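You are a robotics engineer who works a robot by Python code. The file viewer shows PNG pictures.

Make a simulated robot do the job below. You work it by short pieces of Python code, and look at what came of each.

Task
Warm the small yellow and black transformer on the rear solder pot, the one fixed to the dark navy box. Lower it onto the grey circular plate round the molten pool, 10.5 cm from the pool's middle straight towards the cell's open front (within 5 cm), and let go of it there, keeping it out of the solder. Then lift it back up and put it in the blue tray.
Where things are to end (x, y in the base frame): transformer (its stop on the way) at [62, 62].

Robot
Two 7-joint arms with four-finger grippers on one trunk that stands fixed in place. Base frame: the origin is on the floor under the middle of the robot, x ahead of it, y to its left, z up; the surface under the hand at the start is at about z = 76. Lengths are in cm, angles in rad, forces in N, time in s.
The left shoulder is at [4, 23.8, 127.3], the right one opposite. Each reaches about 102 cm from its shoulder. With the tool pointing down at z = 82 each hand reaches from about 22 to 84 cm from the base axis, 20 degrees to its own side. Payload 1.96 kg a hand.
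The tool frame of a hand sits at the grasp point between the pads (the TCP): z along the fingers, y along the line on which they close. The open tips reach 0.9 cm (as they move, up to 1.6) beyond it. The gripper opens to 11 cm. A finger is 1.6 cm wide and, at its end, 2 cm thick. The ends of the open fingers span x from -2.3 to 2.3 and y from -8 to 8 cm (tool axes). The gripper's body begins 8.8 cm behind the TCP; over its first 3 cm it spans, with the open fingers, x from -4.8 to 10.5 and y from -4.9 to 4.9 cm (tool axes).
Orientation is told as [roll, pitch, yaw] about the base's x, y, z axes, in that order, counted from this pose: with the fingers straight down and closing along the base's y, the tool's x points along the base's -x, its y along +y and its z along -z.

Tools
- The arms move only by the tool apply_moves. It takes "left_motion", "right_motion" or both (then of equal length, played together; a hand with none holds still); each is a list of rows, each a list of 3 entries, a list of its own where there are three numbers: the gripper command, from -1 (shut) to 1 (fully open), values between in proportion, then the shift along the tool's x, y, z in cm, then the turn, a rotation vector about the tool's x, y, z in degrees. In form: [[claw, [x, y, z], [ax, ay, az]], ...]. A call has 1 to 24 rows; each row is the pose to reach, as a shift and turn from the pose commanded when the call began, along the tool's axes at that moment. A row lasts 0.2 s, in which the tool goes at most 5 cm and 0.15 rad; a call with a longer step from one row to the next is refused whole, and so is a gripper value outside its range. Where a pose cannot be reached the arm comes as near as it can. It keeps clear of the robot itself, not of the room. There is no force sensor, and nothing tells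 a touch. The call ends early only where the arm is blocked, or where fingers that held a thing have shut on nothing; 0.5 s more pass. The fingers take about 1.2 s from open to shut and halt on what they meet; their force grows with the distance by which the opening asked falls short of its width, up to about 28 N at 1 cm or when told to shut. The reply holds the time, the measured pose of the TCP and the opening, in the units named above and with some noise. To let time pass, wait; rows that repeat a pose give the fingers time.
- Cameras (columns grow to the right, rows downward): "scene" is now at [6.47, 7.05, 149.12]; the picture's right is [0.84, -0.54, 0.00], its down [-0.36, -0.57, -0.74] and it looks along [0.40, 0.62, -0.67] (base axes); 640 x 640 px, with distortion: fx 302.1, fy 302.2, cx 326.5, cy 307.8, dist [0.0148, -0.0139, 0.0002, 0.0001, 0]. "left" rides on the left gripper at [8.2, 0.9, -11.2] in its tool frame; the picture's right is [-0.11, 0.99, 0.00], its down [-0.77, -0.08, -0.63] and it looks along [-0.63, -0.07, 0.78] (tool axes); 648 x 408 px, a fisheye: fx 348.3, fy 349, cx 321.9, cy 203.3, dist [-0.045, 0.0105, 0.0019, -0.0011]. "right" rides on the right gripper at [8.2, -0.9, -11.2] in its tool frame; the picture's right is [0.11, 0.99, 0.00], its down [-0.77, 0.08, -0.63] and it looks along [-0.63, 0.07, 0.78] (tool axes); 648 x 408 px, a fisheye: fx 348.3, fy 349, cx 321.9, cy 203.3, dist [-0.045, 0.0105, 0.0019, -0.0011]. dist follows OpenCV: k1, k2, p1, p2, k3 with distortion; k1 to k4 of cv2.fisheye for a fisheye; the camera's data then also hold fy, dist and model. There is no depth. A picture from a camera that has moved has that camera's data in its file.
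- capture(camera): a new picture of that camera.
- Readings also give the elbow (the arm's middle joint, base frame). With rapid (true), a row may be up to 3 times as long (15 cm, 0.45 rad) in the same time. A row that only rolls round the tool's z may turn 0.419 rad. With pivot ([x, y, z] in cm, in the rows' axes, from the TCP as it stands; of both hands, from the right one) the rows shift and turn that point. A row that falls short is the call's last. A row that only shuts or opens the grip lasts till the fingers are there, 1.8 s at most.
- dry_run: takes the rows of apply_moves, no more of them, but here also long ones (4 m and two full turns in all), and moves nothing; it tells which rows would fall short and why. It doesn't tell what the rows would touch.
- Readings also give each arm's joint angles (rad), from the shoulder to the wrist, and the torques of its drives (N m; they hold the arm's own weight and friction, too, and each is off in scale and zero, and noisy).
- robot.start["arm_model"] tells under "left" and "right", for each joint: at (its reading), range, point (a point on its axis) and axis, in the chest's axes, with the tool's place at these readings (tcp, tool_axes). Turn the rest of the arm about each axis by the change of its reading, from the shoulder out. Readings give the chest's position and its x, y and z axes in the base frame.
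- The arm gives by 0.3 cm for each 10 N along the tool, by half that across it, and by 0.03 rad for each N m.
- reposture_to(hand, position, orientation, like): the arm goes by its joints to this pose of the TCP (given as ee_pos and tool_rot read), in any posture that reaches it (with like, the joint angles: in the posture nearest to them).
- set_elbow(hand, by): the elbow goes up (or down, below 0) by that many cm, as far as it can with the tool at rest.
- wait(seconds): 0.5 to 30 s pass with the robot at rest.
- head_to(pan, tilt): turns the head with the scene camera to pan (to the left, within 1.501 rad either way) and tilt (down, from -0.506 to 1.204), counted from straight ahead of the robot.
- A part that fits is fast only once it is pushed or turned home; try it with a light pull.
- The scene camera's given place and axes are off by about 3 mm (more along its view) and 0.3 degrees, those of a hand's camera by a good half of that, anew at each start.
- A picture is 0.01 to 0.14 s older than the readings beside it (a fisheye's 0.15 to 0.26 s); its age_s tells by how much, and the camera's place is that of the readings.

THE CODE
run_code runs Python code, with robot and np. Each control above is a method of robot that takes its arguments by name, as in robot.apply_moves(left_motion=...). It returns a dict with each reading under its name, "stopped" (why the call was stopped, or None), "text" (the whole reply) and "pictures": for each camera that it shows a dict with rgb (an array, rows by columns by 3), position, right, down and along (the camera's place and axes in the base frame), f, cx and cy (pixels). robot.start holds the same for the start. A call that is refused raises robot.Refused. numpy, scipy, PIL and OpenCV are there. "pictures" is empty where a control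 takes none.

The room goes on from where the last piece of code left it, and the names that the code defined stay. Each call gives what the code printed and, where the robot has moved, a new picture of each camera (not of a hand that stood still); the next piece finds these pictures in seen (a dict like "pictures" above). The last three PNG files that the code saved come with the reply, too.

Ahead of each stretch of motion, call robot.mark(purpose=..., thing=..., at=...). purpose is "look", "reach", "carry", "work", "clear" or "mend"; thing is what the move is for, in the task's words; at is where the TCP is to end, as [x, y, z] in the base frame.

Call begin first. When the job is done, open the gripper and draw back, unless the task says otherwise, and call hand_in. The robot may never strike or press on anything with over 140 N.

Request:
begin()

```text
The code runs in /workdir/runs/start0.
clock: 0.0
left_ee_pos: [24.09, 54.38, 137.65]
left_tool_rot: [0.0, -0.002, 0.693]
left_gripper_width: 10.98
left_joint angles: [2.103, -0.017, 1.038, 1.981, 0.063, 2.224, 0.853]
left_joint torques: [21.99, -3.61, -7.77, -7.7, -0.08, 0.09, -0.06]
left_elbow: [41.49, 25.6, 150.92]
right_ee_pos: [34.97, 10.1, 129.45]
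right_tool_rot: [0.001, 0.0, 0.691]
right_gripper_width: 11.01
right_joint angles: [2.08, 0.066, -1.395, 1.88, -1.658, 1.95, -2.601]
right_joint torques: [23.93, 5.45, 8.91, -6.0, -0.06, -0.04, 0.32]
right_elbow: [42.57, -23.67, 149.53]
chest position: [-0.02, 0.02, 127.36]
chest axes: [[1.0, 0.0, 0.0], [0.0, 1.0, 0.0], [0.0, 0.0, 1.0]]
head pan, tilt: [1.005, 0.738]
at 0 s; pictures: scene, right, left
```

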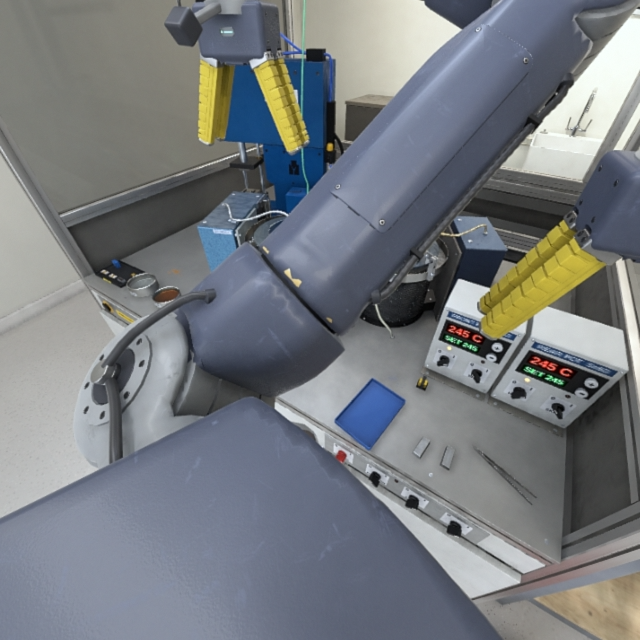

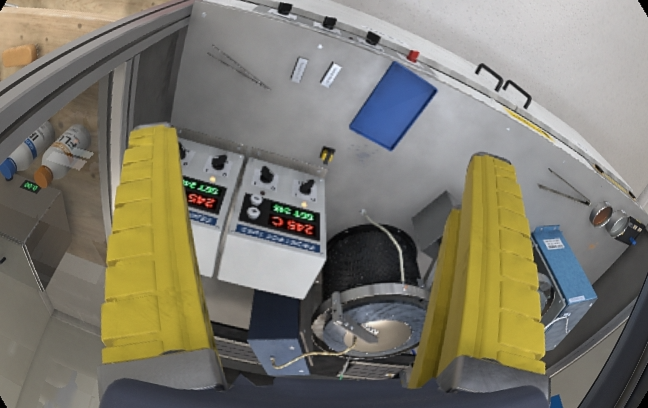

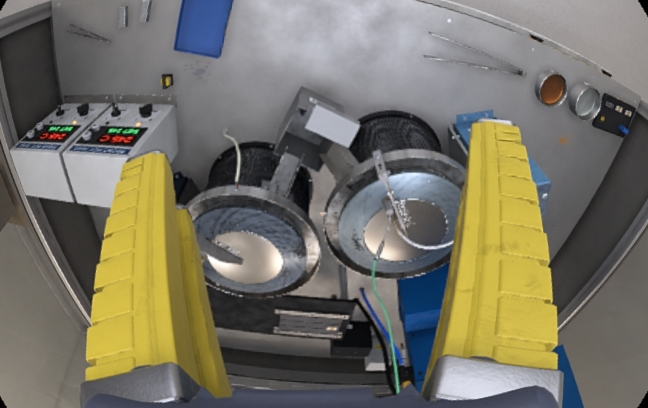

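```python
import cv2, json
from PIL import Image
s=robot.start
print(s.keys())
for k,v in s.items():
    if k not in('pictures','text'): print(k,v)
for k,p in s['pictures'].items():
    print(k,{a:b for a,b in p.items() if a!='rgb'})
    Image.fromarray(p['rgb']).resize((p['rgb'].shape[1]*2,p['rgb'].shape[0]*2),Image.LANCZOS).save(f'start_{k}.png')
```

```text
dict_keys(['stopped', 'text', 'clock', 'left_ee_pos', 'left_tool_rot', 'left_gripper_width', 'left_joint angles', 'left_joint torques', 'left_elbow', 'right_ee_pos', 'right_tool_rot', 'right_gripper_width', 'right_joint angles', 'right_joint torques', 'right_elbow', 'chest position', 'chest axes', 'head pan, tilt', 'pictures', 'arm_model'])
stopped None
clock 0.0
left_ee_pos [24.09, 54.38, 137.65]
left_tool_rot [0.0, -0.002, 0.693]
left_gripper_width 10.98
left_joint angles [2.103, -0.017, 1.038, 1.981, 0.063, 2.224, 0.853]
left_joint torques [21.99, -3.61, -7.77, -7.7, -0.08, 0.09, -0.06]
left_elbow [41.49, 25.6, 150.92]
right_ee_pos [34.97, 10.1, 129.45]
right_tool_rot [0.001, 0.0, 0.691]
right_gripper_width 11.01
right_joint angles [2.08, 0.066, -1.395, 1.88, -1.658, 1.95, -2.601]
right_joint torques [23.93, 5.45, 8.91, -6.0, -0.06, -0.04, 0.32]
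right_elbow [42.57, -23.67, 149.53]
chest position [-0.02, 0.02, 127.36]
chest axes [[1.0, 0.0, 0.0], [0.0, 1.0, 0.0], [0.0, 0.0, 1.0]]
head pan, tilt [1.005, 0.738]
arm_model {'left': {'at': [2.10347, -0.0171, 1.0383, 1.98112, 0.06248, 2.22372, 0.85294], 'range': [[-1.15192, 2.96706], [-0.40143, 2.56563], [-2.56563, 2.56563], [0.03491, 2.51327], [-2.86234, 2.86234], [-2.86234, 2.86234], [-3.00197, 3.00197]], 'point': [[4.0, 16.11, 0.0], [4.0, 23.83, 0.0], [15.44, 23.6, 6.74], [41.31, 25.92, 23.94], [37.35, 35.76, 28.32], [24.08, 54.37, 33.12], [24.08, 54.37, 27.62]], 'axis': [[0.0, -1.0, 0.0], [-0.5078, 0.0, 0.8615], [-0.8614, 0.0171, -0.5077], [-0.445, -0.5076, 0.7378], [0.5683, -0.7968, -0.2055], [-0.1377, -0.8549, 0.5001], [0.0001, -0.0001, 1.0]], 'slides': [False, False, False, False, False, False, False], 'tcp': [24.07, 54.38, 10.34], 'tool_axes': [[-0.7692, -0.639, 0.0], [-0.639, 0.7692, 0.0001], [-0.0001, 0.0001, -1.0]]}, 'right': {'at': [2.08113, 0.06702, -1.39487, 1.87989, -1.65806, 1.94901, -2.60124], 'range': [[-1.15192, 2.96706], [-0.40143, 2.56563], [-2.56563, 2.56563], [0.03491, 2.51327], [-2.86234, 2.86234], [-2.86234, 2.86234], [-3.00197, 3.00197]], 'point': [[4.0, -16.11, 0.0], [4.0, -23.83, 0.0], [15.56, -24.72, 6.47], [42.44, -23.54, 22.18], [41.95, -12.26, 24.2], [35.14, 10.08, 24.86], [35.13, 10.08, 19.36]], 'axis': [[0.0, -1.0, 0.0], [0.4884, 0.0, -0.8726], [0.8707, -0.0669, 0.4873], [-0.4911, -0.1747, 0.8534], [-0.2916, 0.9561, 0.028], [-0.8169, 0.2886, -0.4994], [-0.0005, 0.0012, -1.0]], 'slides': [False, False, False, False, False, False, False], 'tcp': [35.12, 10.1, 2.07], 'tool_axes': [[-0.7704, -0.6376, -0.0003], [-0.6376, 0.7704, 0.0012], [-0.0005, 0.0012, -1.0]]}}
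scene {'position': array([  6.47,   7.05, 149.12]), 'right': array([ 0.8444, -0.5357,  0.    ]), 'down': array([-0.3603, -0.5679, -0.74  ]), 'along': array([ 0.3964,  0.6249, -0.6726]), 'f': 302.1, 'cx': 326.5, 'cy': 307.8, 'fy': 302.2, 'dist': array([ 0.0148, -0.0139,  0.0002,  0.0001,  0.    ]), 'model': 'radial', 'age_s': 0.04}
right {'position': array([ 29.28,   4.14, 140.58]), 'right': array([-0.7157,  0.6984,  0.0016]), 'down': array([0.5429, 0.5548, 0.6305]), 'along': array([ 0.4394,  0.4521, -0.7762]), 'f': 348.3, 'cx': 321.9, 'cy': 203.3, 'fy': 349.0, 'dist': array([-0.045 ,  0.0105,  0.0019, -0.0011]), 'model': 'fisheye', 'age_s': 0.158}
left {'position': array([ 17.23,  49.8 , 148.82]), 'right': array([-0.5542,  0.8323, -0.    ]), 'down': array([0.6463, 0.4304, 0.6301]), 'along': array([ 0.5244,  0.3492, -0.7766]), 'f': 348.3, 'cx': 321.9, 'cy': 203.3, 'fy': 349.0, 'dist': array([-0.045 ,  0.0105,  0.0019, -0.0011]), 'model': 'fisheye', 'age_s': 0.179}
at 0 s; pictures: start_scene.png, start_right.png, start_left.png
```

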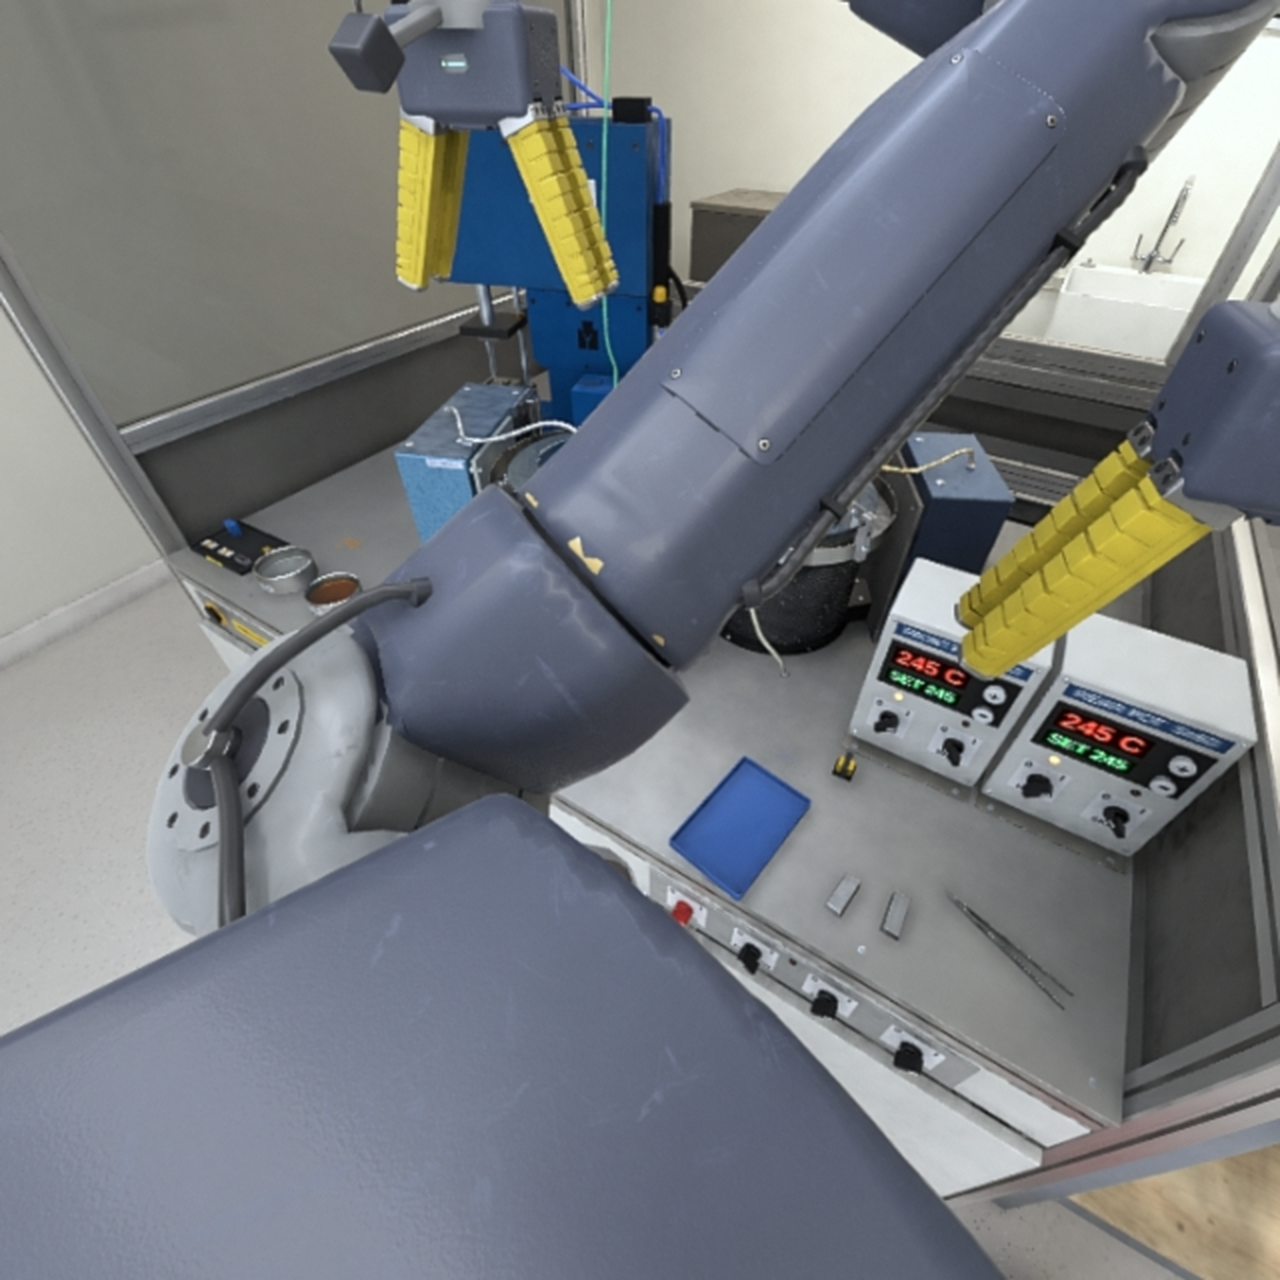

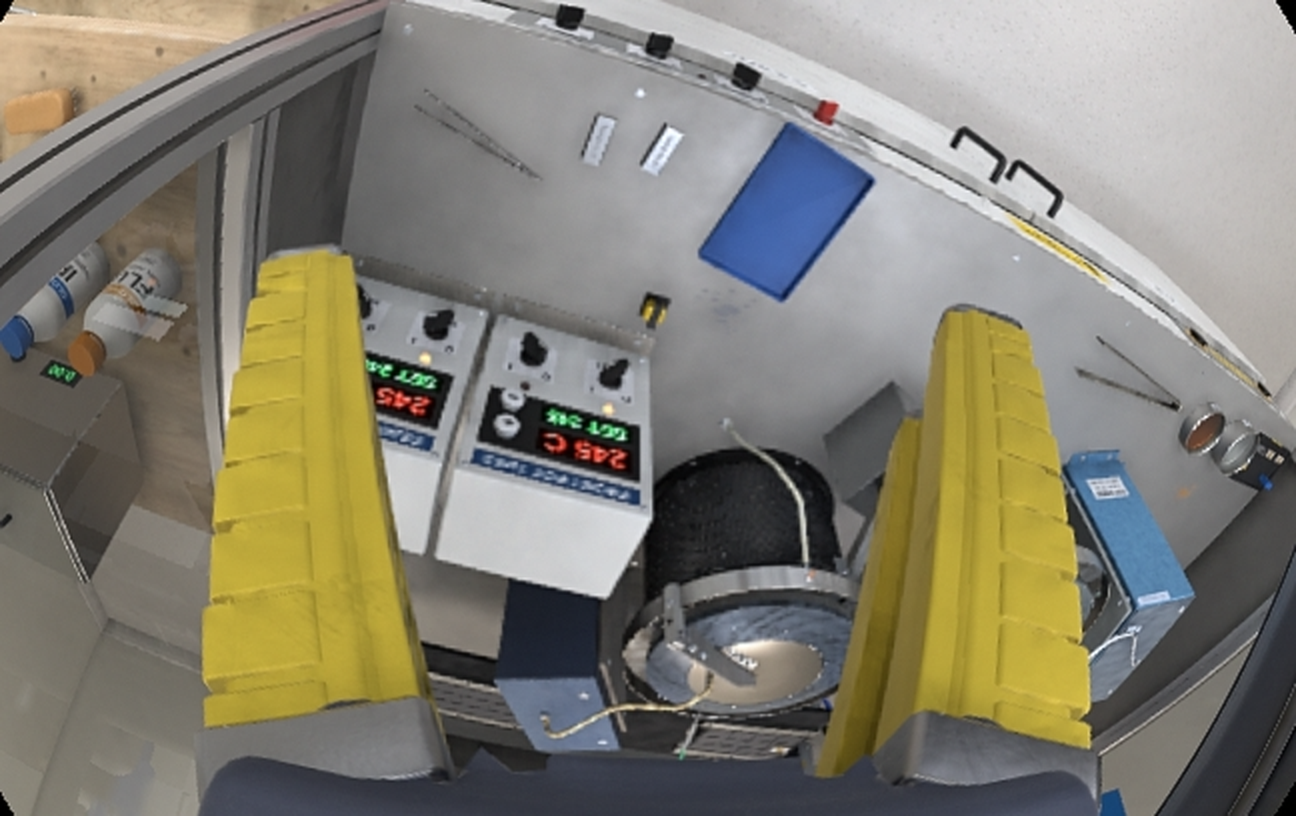

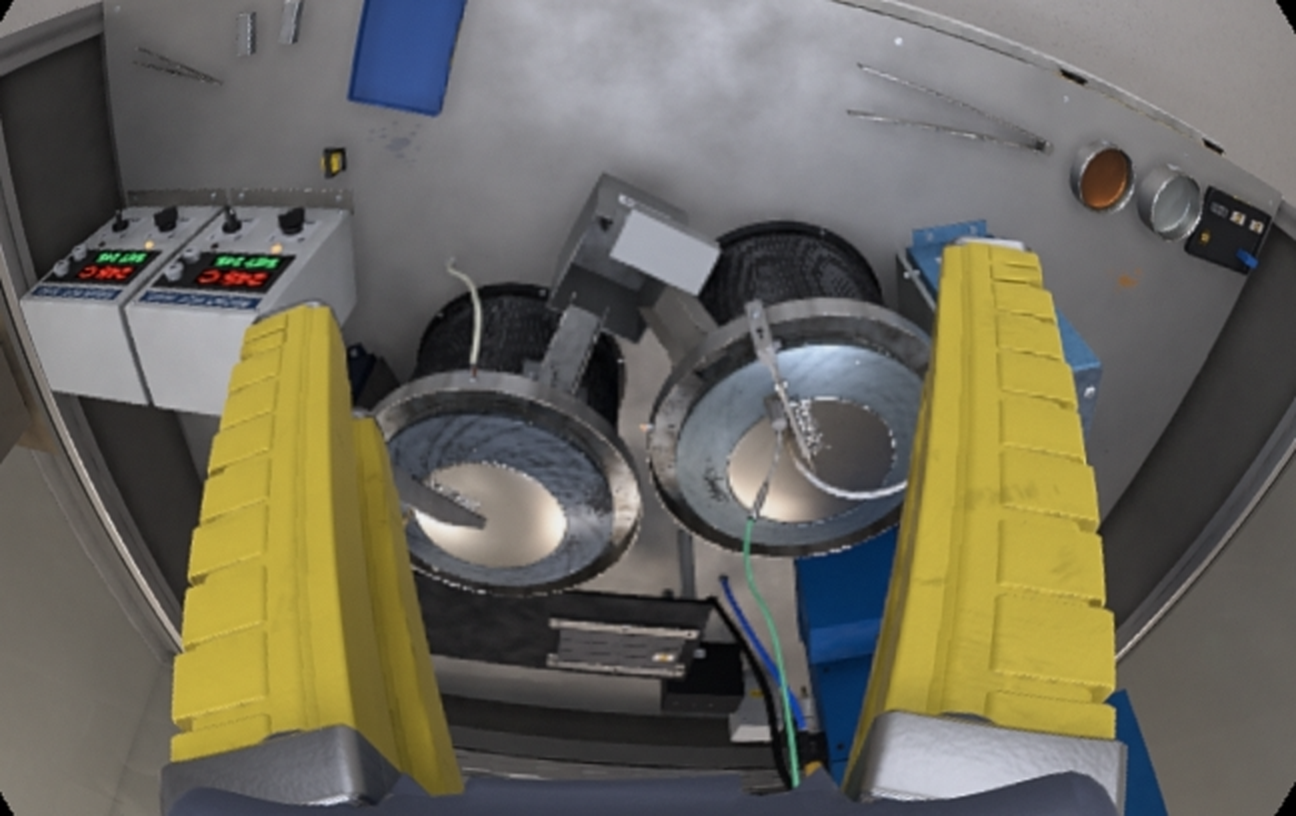

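```python
from scipy.spatial.transform import Rotation as Rot
def KD(p): return np.array([[p['f'],0,p['cx']],[0,p['fy'],p['cy']],[0,0,1.]]), np.array(p['dist'],float)
def RC(p): return np.array([p['right'],p['down'],p['along']]).T
def ray(p,uv):
    K,D=KD(p); a=np.array(uv,float).reshape(-1,1,2)
    n=(cv2.fisheye.undistortPoints(a,K,D) if p['model']=='fisheye' else cv2.undistortPoints(a,K,D)).reshape(-1,2)
    d=np.c_[n,np.ones(len(n))]@RC(p).T
    d/=np.linalg.norm(d,axis=1)[:,None]
    return d[0] if np.ndim(uv)==1 else d
def proj(p,X):
    K,D=KD(p); Xc=(np.array(X,float).reshape(-1,3)-p['position'])@RC(p)
    if p['model']=='fisheye':
        r=np.hypot(Xc[:,0],Xc[:,1]); th=np.arctan2(r,Xc[:,2])
        td=th*(1+D[0]*th**2+D[1]*th**4+D[2]*th**6+D[3]*th**8)
        o=np.c_[K[0,0]*td*Xc[:,0]/np.maximum(r,1e-9)+K[0,2],K[1,1]*td*Xc[:,1]/np.maximum(r,1e-9)+K[1,2]]
    else:
        x=Xc[:,0]/Xc[:,2];y=Xc[:,1]/Xc[:,2];r2=x*x+y*y
        k=1+D[0]*r2+D[1]*r2**2+D[4]*r2**3
        o=np.c_[K[0,0]*(x*k+2*D[2]*x*y+D[3]*(r2+2*x*x))+K[0,2],K[1,1]*(y*k+D[2]*(r2+2*y*y)+2*D[3]*x*y)+K[1,2]]
    return o[0] if np.ndim(X)==1 else o
def onz(p,uv,z):
    d=ray(p,uv); o=p['position']
    if d.ndim==1: return o+d*(z-o[2])/d[2]
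    return o+d*((z-o[2])/d[:,2])[:,None]
def tri(obs):
    A=np.zeros((3,3));b=np.zeros(3);L=[]
    for p,uv in obs:
        d=ray(p,uv);M=np.eye(3)-np.outer(d,d);A+=M;b+=M@p['position'];L.append((M,p['position']))
    X=np.linalg.solve(A,b)
    return X.round(2),[round(float(np.linalg.norm(M@(X-o))),2) for M,o in L]
def grab(cam,n=6):
    ps=[robot.capture(camera=cam)['pictures'][cam] for i in range(n)]
    p=dict(ps[-1]); p['rgb']=np.mean([q['rgb'].astype(float) for q in ps],0).round().astype(np.uint8)
    for k in('position','right','down','along'): p[k]=np.mean([q[k] for q in ps],0)
    return p
def crop(p,x0,y0,x1,y1,sc,name,grid=10,pts=None,gamma=1.0):
    im=p['rgb'][y0:y1,x0:x1]
    if gamma!=1: im=(255*(im/255.)**gamma).astype(np.uint8)
    im=cv2.resize(im,None,fx=sc,fy=sc,interpolation=cv2.INTER_CUBIC).copy()
    if grid:
        for x in range((x0//grid+1)*grid,x1,grid):
            X=int((x-x0+.5)*sc); cv2.line(im,(X,0),(X,8),(255,0,0),1); cv2.putText(im,str(x),(X-12,20),0,.38,(255,0,0),1)
        for y in range((y0//grid+1)*grid,y1,grid):
            Y=int((y-y0+.5)*sc); cv2.line(im,(0,Y),(8,Y),(255,0,0),1); cv2.putText(im,str(y),(10,Y+4),0,.38,(255,0,0),1)
    if pts is not None:
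        for u,v in pts: cv2.circle(im,(int((u-x0+.5)*sc),int((v-y0+.5)*sc)),2,(0,255,0),-1)
    if name: Image.fromarray(im).save(name)
    return im
def ortho(p,z,x0,x1,y0,y1,sc,name=None,gamma=1.0,grid=5):
    # image up = +x, left = +y
    xs=np.arange(x1,x0,-1/sc); ys=np.arange(y1,y0,-1/sc)
    XX,YY=np.meshgrid(xs,ys,indexing='ij')
    uv=proj(p,np.c_[XX.ravel(),YY.ravel(),np.full(XX.size,z)]).reshape(XX.shape+(2,)).astype(np.float32)
    im=cv2.remap(p['rgb'],uv[...,0],uv[...,1],cv2.INTER_CUBIC)
    if gamma!=1: im=(255*(im/255.)**gamma).astype(np.uint8)
    for x in range(int(np.ceil(x0/grid)*grid),int(x1)+1,grid):
        for y in range(int(np.ceil(y0/grid)*grid),int(y1)+1,grid):
            cv2.drawMarker(im,(int((y1-y)*sc),int((x1-x)*sc)),(255,0,0),cv2.MARKER_CROSS,5,1)
        cv2.putText(im,str(x),(2,int((x1-x)*sc)+4),0,.4,(255,255,0),1)
    for y in range(int(np.ceil(y0/grid)*grid),int(y1)+1,grid): cv2.putText(im,str(y),(int((y1-y)*sc)-8,12),0,.4,(255,255,0),1)
    if name: Image.fromarray(im).save(name)
    return im
S0,L0,R0=grab('scene'),grab('left'),grab('right')
a=crop(S0,402,363,442,403,12,None);b=crop(R0,307,135,347,175,12,None);c=crop(L0,147,61,187,101,12,None)
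Image.fromarray(np.hstack([a,b,c])).save('a.png')
crop(L0,170,110,350,310,6,'b.png',gamma=.8)
crop(R0,290,200,450,390,6,'c.png',gamma=.8)
print(tri([(S0,(422.5,383)),(R0,(327,155)),(L0,(167,81))]))
```

```text
(array([55.1 , 32.87, 77.16]), [0.66, 0.46, 0.27])
at 0 s; pictures: a.png, b.png, c.png
```

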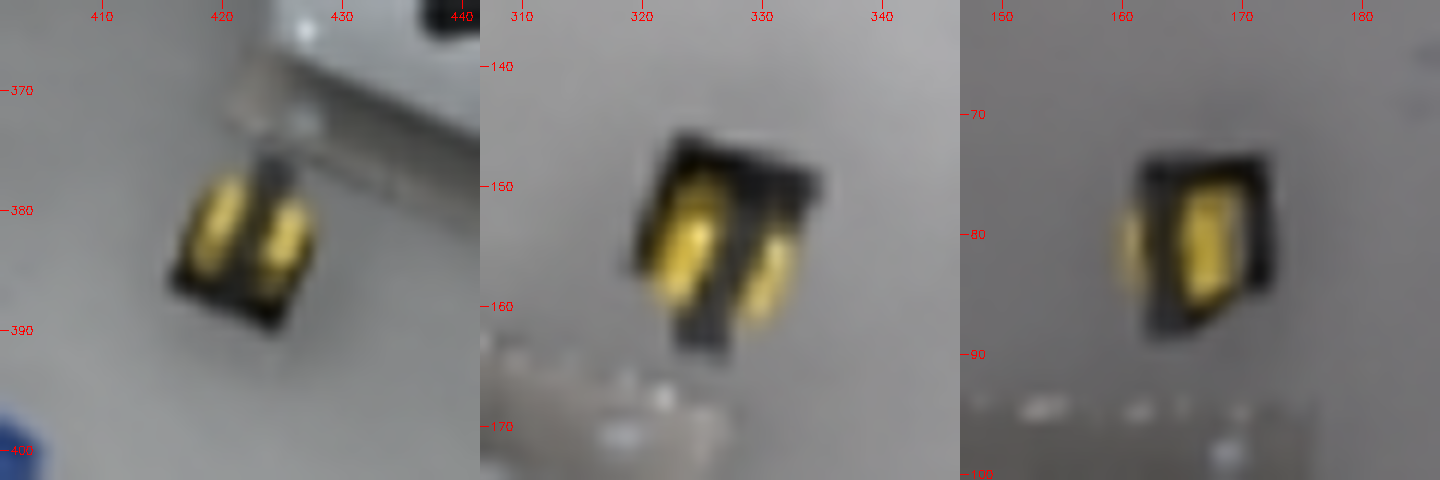

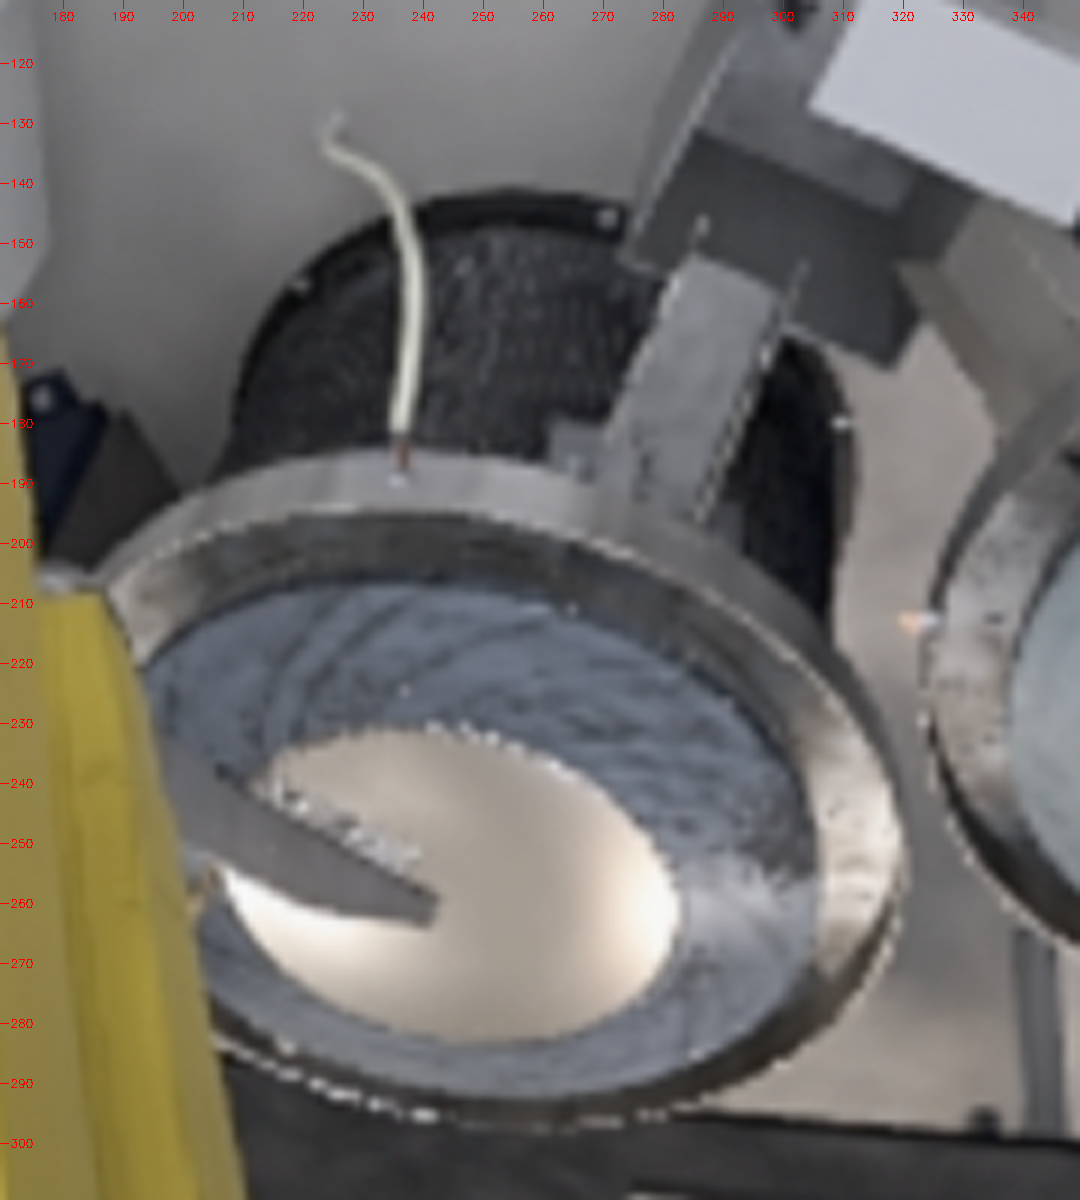

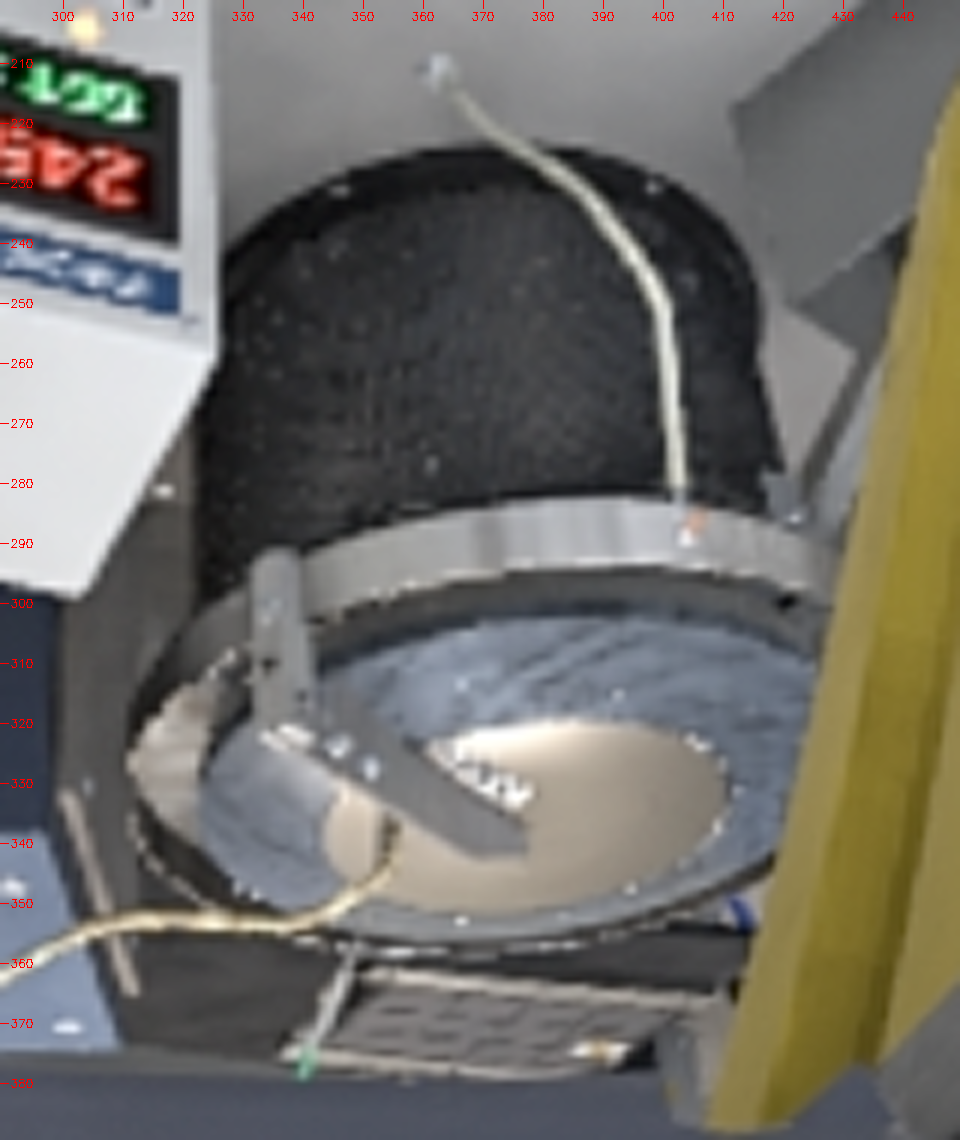

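```python
from scipy.optimize import least_squares
def cl(pts): return [(170+x/6-.5,110+y/6-.5) for x,y in pts]
def cr(pts): return [(290+x/6-.5,200+y/6-.5) for x,y in pts]
def fitc(obs,x0):
    def f(q):
        r=[]
        for p,uv in obs:
            t=np.linspace(0,2*np.pi,3000); C=proj(p,np.c_[q[0]+q[3]*np.cos(t),q[1]+q[3]*np.sin(t),np.full(3000,q[2])])
            P=onz(p,np.array(uv),q[2]); sg=np.sign(np.hypot(P[:,0]-q[0],P[:,1]-q[1])-q[3])
            r+=list(sg*np.min(np.linalg.norm(np.array(uv)[:,None]-C[None],axis=2),1))
        return r
    o=least_squares(f,x0,diff_step=1e-3); return o.x.round(2),np.std(o.fun).round(2)
poolL=cl([(300,738),(400,729),(500,742),(600,790),(665,860),(681,915),(650,985),(570,1030),(480,1041),(380,1022),(290,975),(235,912)])
poolR=cr([(480,728),(560,719),(640,724),(710,752),(729,790),(700,848),(620,891),(520,911),(430,908),(350,878),(325,830)])
print('pool',fitc([(L0,poolL),(R0,poolR)],[70,68,97,8]))
plL=cl([(160,655),(250,603),(400,583),(550,610),(680,670),(780,770),(817,880),(805,975)])
plR=cr([(340,655),(440,625),(600,613),(720,625),(800,655),(205,780),(215,850)])
print('plate',fitc([(L0,plL),(R0,plR)],[70,68,97,13]))
rimL=cl([(110,590),(200,540),(350,512),(500,522),(630,555),(750,625),(850,725),(903,870),(870,980),(780,1070),(650,1118),(520,1128),(400,1112),(280,1072)])
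rimR=cr([(340,603),(450,577),(600,566),(720,572),(800,590),(200,680),(133,760),(150,850),(250,925),(400,953),(550,945),(700,905)])
print('rim',fitc([(L0,rimL),(R0,rimR)],[70,68,99,15]))
print('skimmer tip',tri([(L0,cl([(432,926)])[0]),(R0,cr([(526,853)])[0])]))
print('wire term',tri([(L0,cl([(398,480)])[0]),(R0,cr([(688,538)])[0])]))
print('wire base',tri([(L0,cl([(336,120)])[0]),(R0,cr([(438,68)])[0]),(S0,(392,336.5))]))
crop(S0,325,365,445,460,9,'a.png');crop(R0,335,50,450,160,8,'b.png');crop(S0,400,200,640,440,5,'c.png',grid=20)
```

```text
pool (array([ 71.35,  66.07, 100.58,   8.26]), np.float64(0.85))
plate (array([71.5 , 66.23, 98.89, 13.11]), np.float64(1.16))
rim (array([71.66, 66.33, 98.72, 16.03]), np.float64(0.89))
skimmer tip (array([ 71.3 ,  65.79, 102.06]), [0.23, 0.23])
wire term (array([57.34, 57.41, 98.13]), [0.19, 0.19])
wire base (array([60.2 , 50.97, 76.09]), [0.2, 0.59, 0.77])
at 0 s; pictures: a.png, b.png, c.png
```

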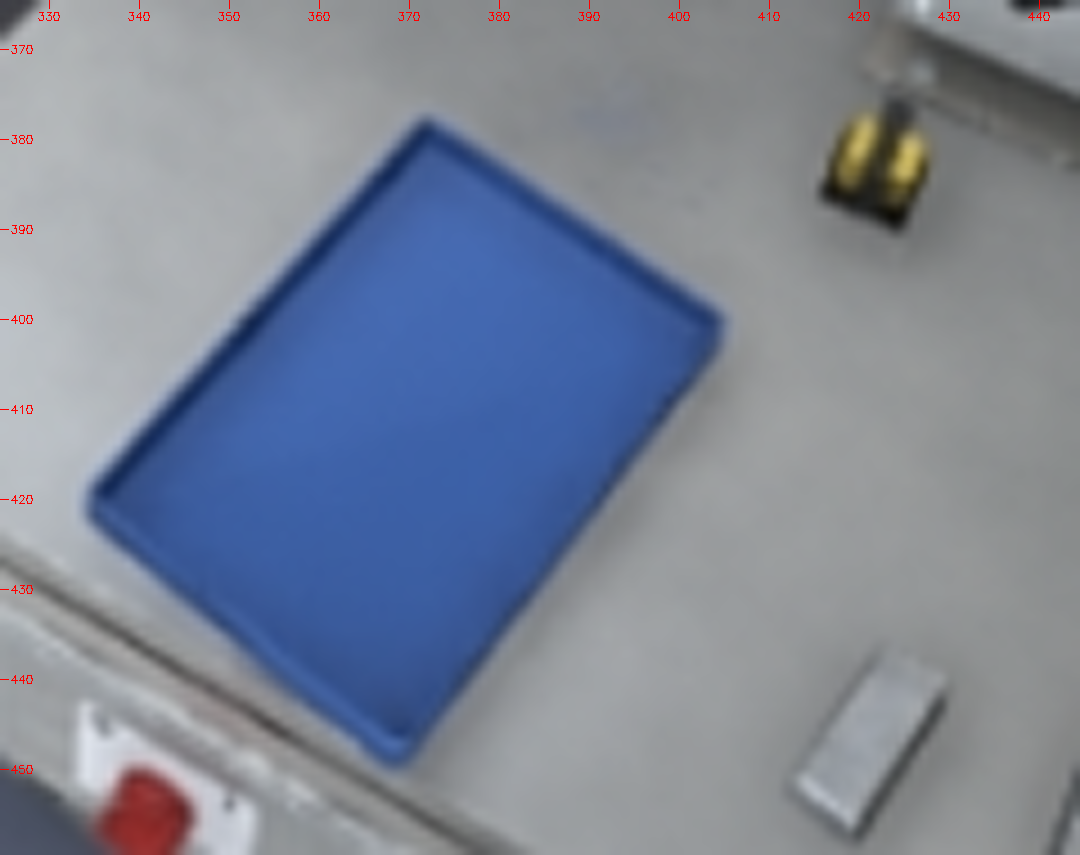

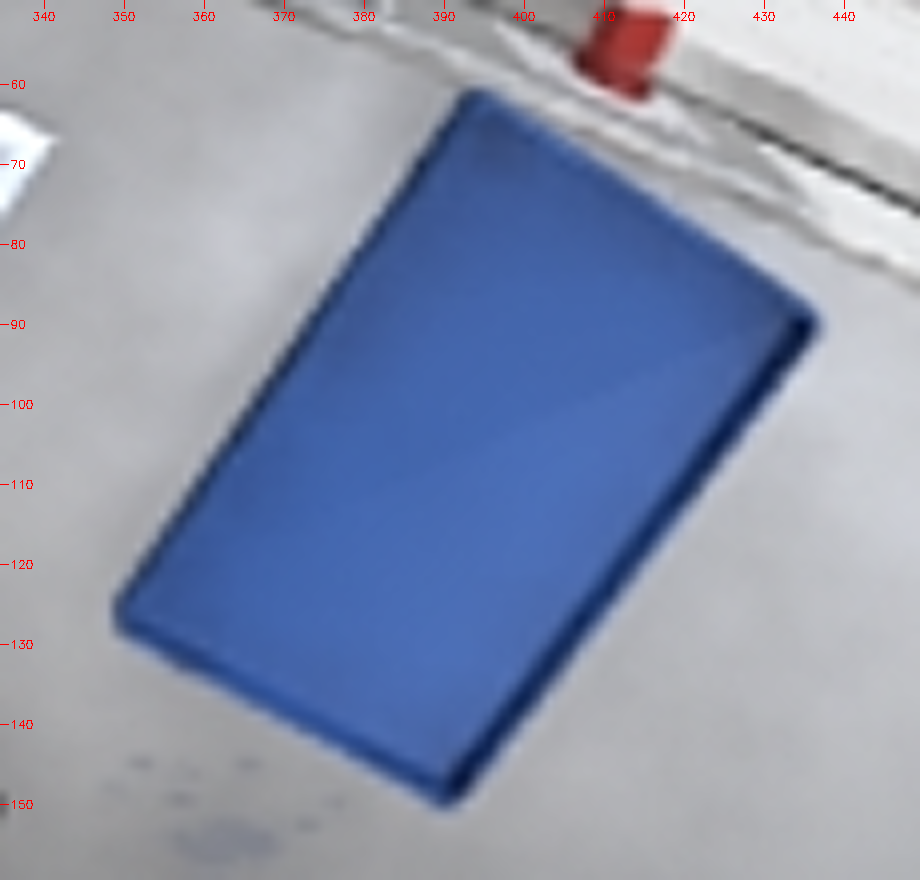

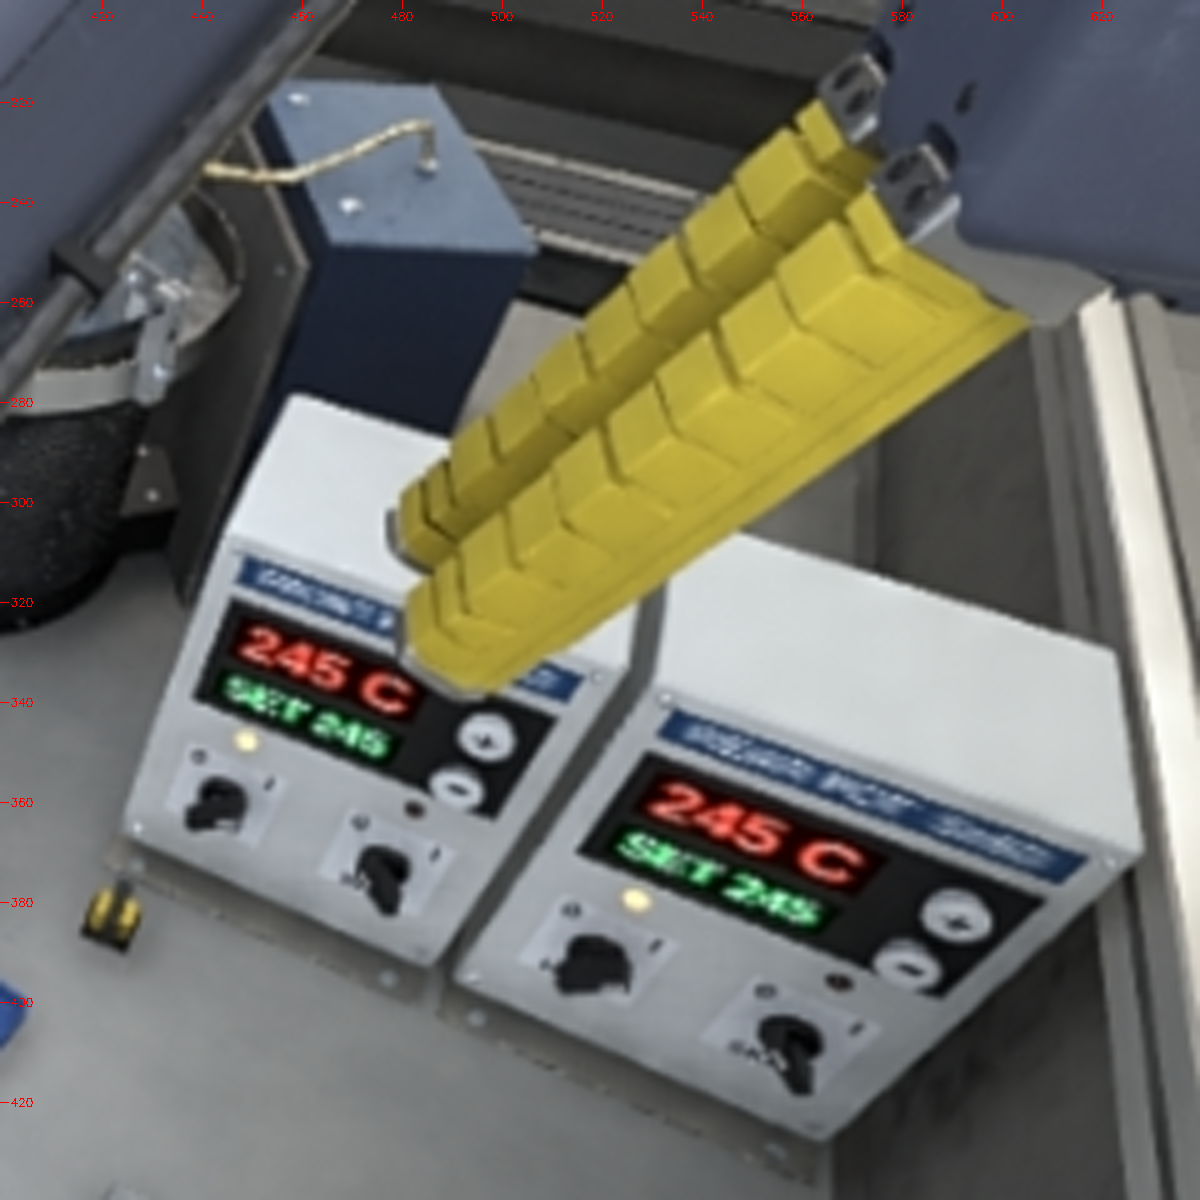

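```python
def cc(x0,y0,sc): return lambda x,y:(x0+x/sc-.5,y0+y/sc-.5)
sa,rb,sc_=cc(325,365,9),cc(335,50,8),cc(400,200,5)
print('tray far-left',tri([(S0,sa(427,118)),(R0,rb(449,810)),(L0,(219.5,57))]))
print('tray far-right',tri([(S0,sa(726,315)),(R0,rb(112,622)),(L0,(173.3,49.3))]))
print('tray near-right',tri([(S0,sa(402,755)),(R0,rb(472,90))]))
print('tray near-left',tri([(S0,sa(86,495)),(R0,rb(822,322))]))
print('box top front-left',tri([(S0,sc_(226,530)),(R0,cr([(218,362)])[0])]))
print('box top back-left',tri([(S0,sc_(291,394)),(R0,cr([(82,597)])[0])]))
print('knob1',tri([(S0,sc_(216,803)),(R0,(307,186.5)),(L0,(145.5,110))]))
print('knob2',tri([(S0,sc_(383,873)),(R0,(266.5,174.5)),(L0,(115.5,110.5))]))
print('lamp',tri([(S0,sc_(246,741)),(R0,(303.7,204)),(L0,(138,124))]))
print('screw',tri([(S0,(427,372.7)),(R0,(321.7,167.5))]), tri([(S0,(427,372.7)),(R0,(318,171)),(L0,(168.8,98.2))]))
print('navy top',tri([(S0,sc_(535,250)),(R0,(248.5,340.5))]))
a=ortho(S0,76,25,75,5,55,12);b=ortho(R0,76,25,75,5,55,12);c=ortho(L0,76,25,75,5,55,12)
Image.fromarray(np.hstack([a,b,c])).save('a.png')
b=ortho(R0,100.5,48,92,44,88,18,gamma=.8);c=ortho(L0,100.5,48,92,44,88,18,gamma=.8)
Image.fromarray(np.hstack([b,c])).save('b.png')
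print('front edge',onz(S0,[(276,396),(562,561)],76))
```

```text
tray far-left (array([44.38, 41.7 , 76.92]), [0.75, 0.58, 0.22])
tray far-right (array([47.27, 31.27, 77.44]), [0.91, 0.7, 0.28])
tray near-right (array([31.79, 27.37, 74.7 ]), [0.63, 0.63])
tray near-left (array([28.63, 38.07, 74.87]), [0.52, 0.52])
box top front-left (array([62.41, 39.25, 97.83]), [0.1, 0.1])
box top back-left (array([75.49, 45.82, 97.01]), [0.11, 0.11])
knob1 (array([60.12, 32.34, 84.3 ]), [0.81, 0.6, 0.27])
knob2 (array([64.19, 24.84, 83.86]), [0.75, 0.6, 0.32])
lamp (array([61.45, 32.83, 88.22]), [0.76, 0.53, 0.32])
screw (array([59.3 , 35.33, 75.4 ]), [0.57, 0.57]) (array([59.5 , 34.87, 76.32]), [0.85, 0.6, 0.28])
navy top (array([ 91.72,  43.75, 102.44]), [0.07, 0.07])
front edge [[18.85750928 52.23165763 76.        ]
 [49.05660425 -8.3110427  76.        ]]
at 0 s; pictures: a.png, b.png
```

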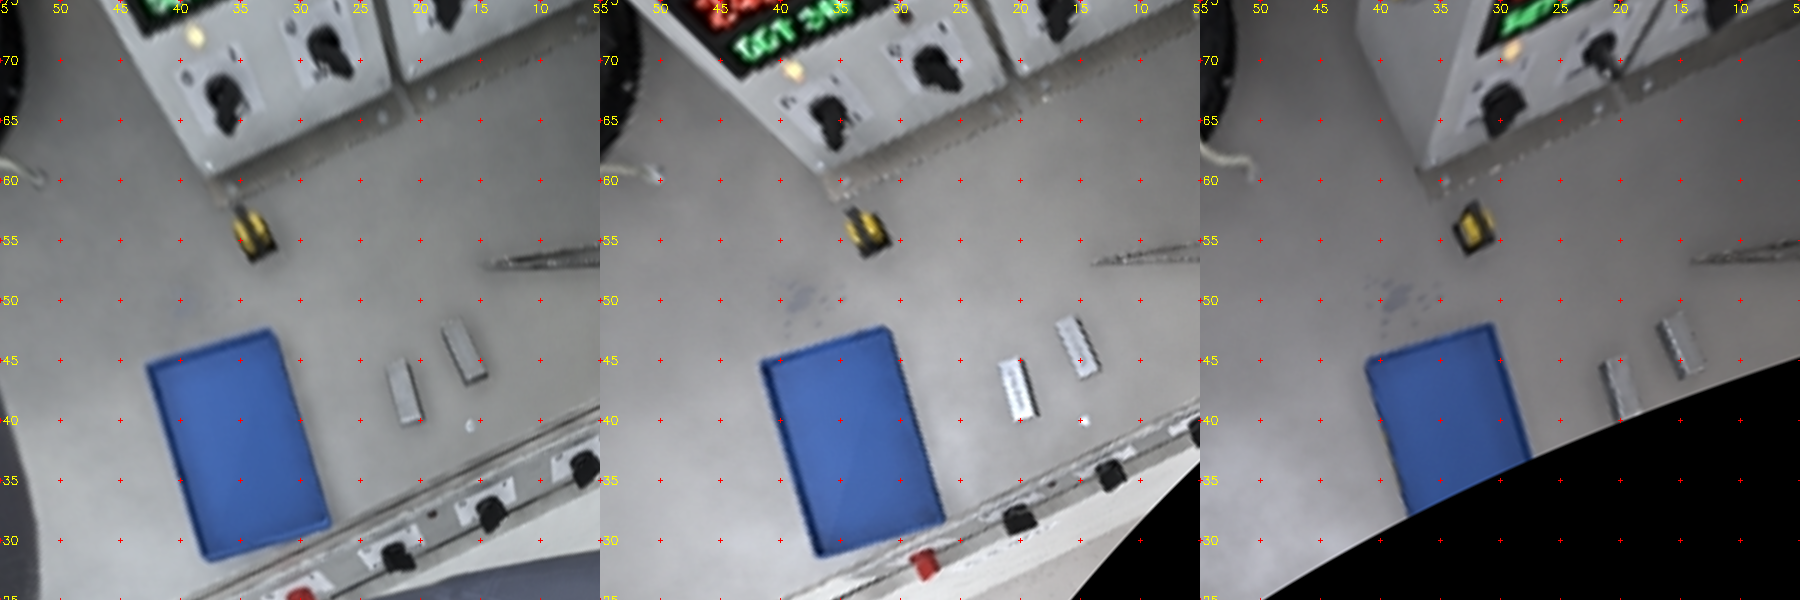

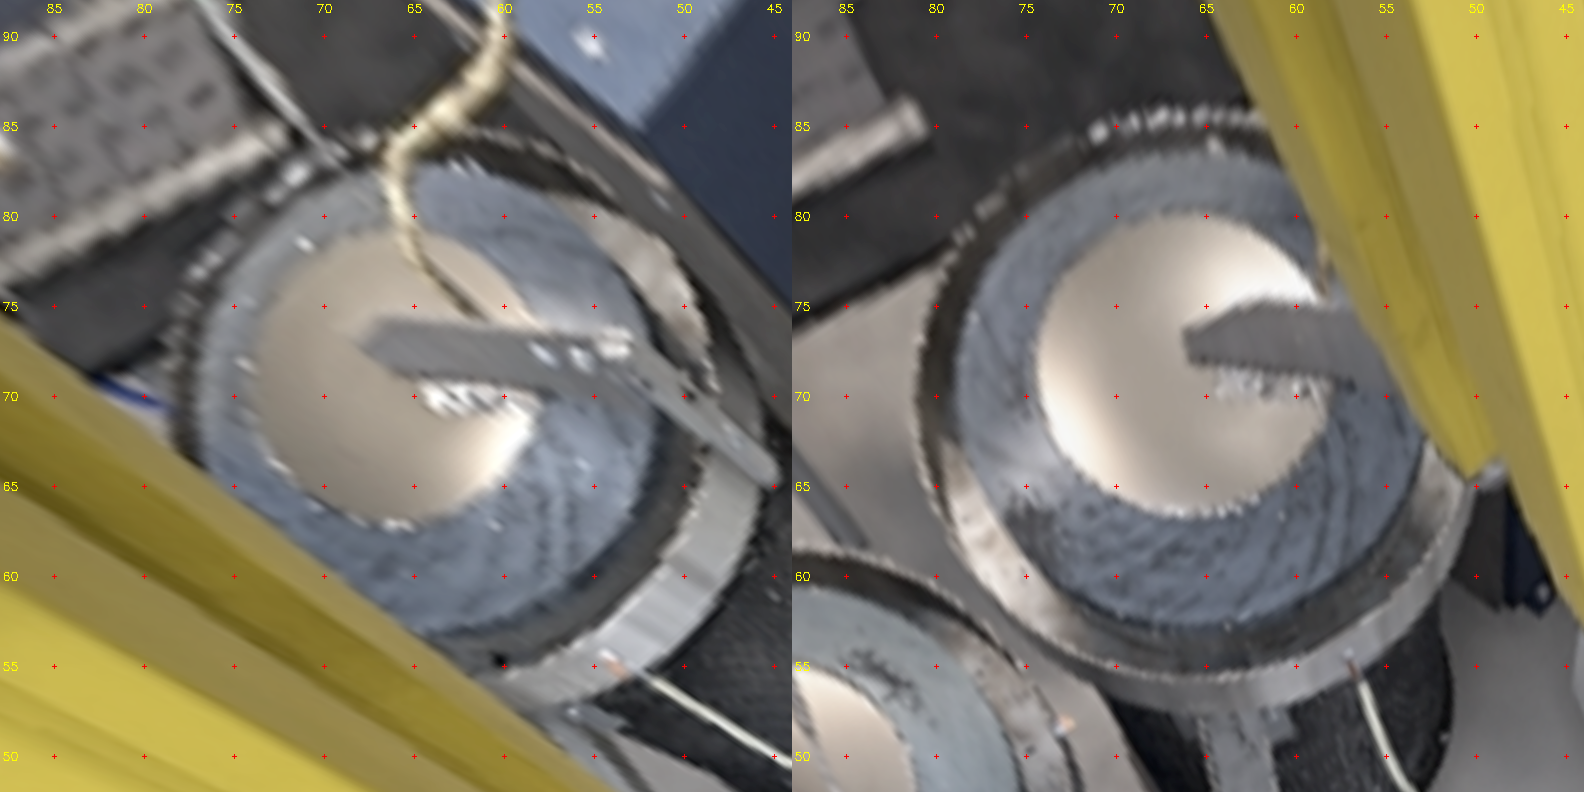

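```python
U=np.array([.895,.446,0]);V=np.array([-.446,.895,0])
def uvz(X): X=np.array(X); return np.round([X@U,X@V,X[2]],2)
for n,o in dict(top_fr=[(S0,sc_(630,668)),(R0,(229,228)),(L0,(62,152.5))],top2=[(S0,sc_(655,683)),(R0,(222,226)),(L0,(60,152))]).items():
    X,e=tri(o);print(n,X,e,uvz(X))
print(uvz([55.1,32.87,77.16]),uvz([60.12,32.34,84.3]),uvz([61.45,32.83,88.22]))
crop(S0,150,0,330,170,6,'a.png',grid=20)
crop(L0,0,60,200,220,6,'b.png',grid=10,gamma=.8)
RB=np.diag([-1.,1,-1])
def Rrpy(r): return Rot.from_euler('xyz',r).as_matrix()@RB
cmd={'p':np.array(s['left_ee_pos']),'R':Rrpy(s['left_tool_rot']),'g':1.0}
def gcmd(w): return float(np.clip(w/5.5-1,-1,1))
def torows(P,Rs,G):
    return [[float(g),[float(a) for a in cmd['R'].T@(p-cmd['p'])],[float(a) for a in np.degrees(Rot.from_matrix(cmd['R'].T@R).as_rotvec())]] for p,R,g in zip(P,Rs,G)]
Rg=Rrpy([0,-0.21,np.radians(32)])
T=np.array([55.1,32.7,78.2])
wp=[T-Rg[:,2]*9,T,T-Rg[:,2]*12,np.array([50,42,106.]),np.array([61,61,108.]),np.array([62,61.5,102.5]),np.array([55,55,108.]),np.array([38,34.5,90]),np.array([38,34.5,78.5])]
print(robot.dry_run(left_motion=torows(wp,[Rg]*len(wp),[0]*len(wp)))['text'])
```

```text
top_fr [ 66.79  21.27 100.86] [0.62, 0.83, 0.49] [ 69.26 -10.75 100.86]
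top2 [ 67.67  20.36 100.28] [0.62, 0.74, 0.42] [ 69.65 -11.96 100.28]
[63.97  4.84 77.16] [68.23  2.13 84.3 ] [69.64  1.98 88.22]
left hand would fall short: row 1, 2, 3, 4, 8, 9 (row 1: the arm would meet the other arm; short by 22.4 cm and 0.087 rad; another posture of the arm reaches the last pose)
at 0 s; pictures: scene, a.png, b.png
```

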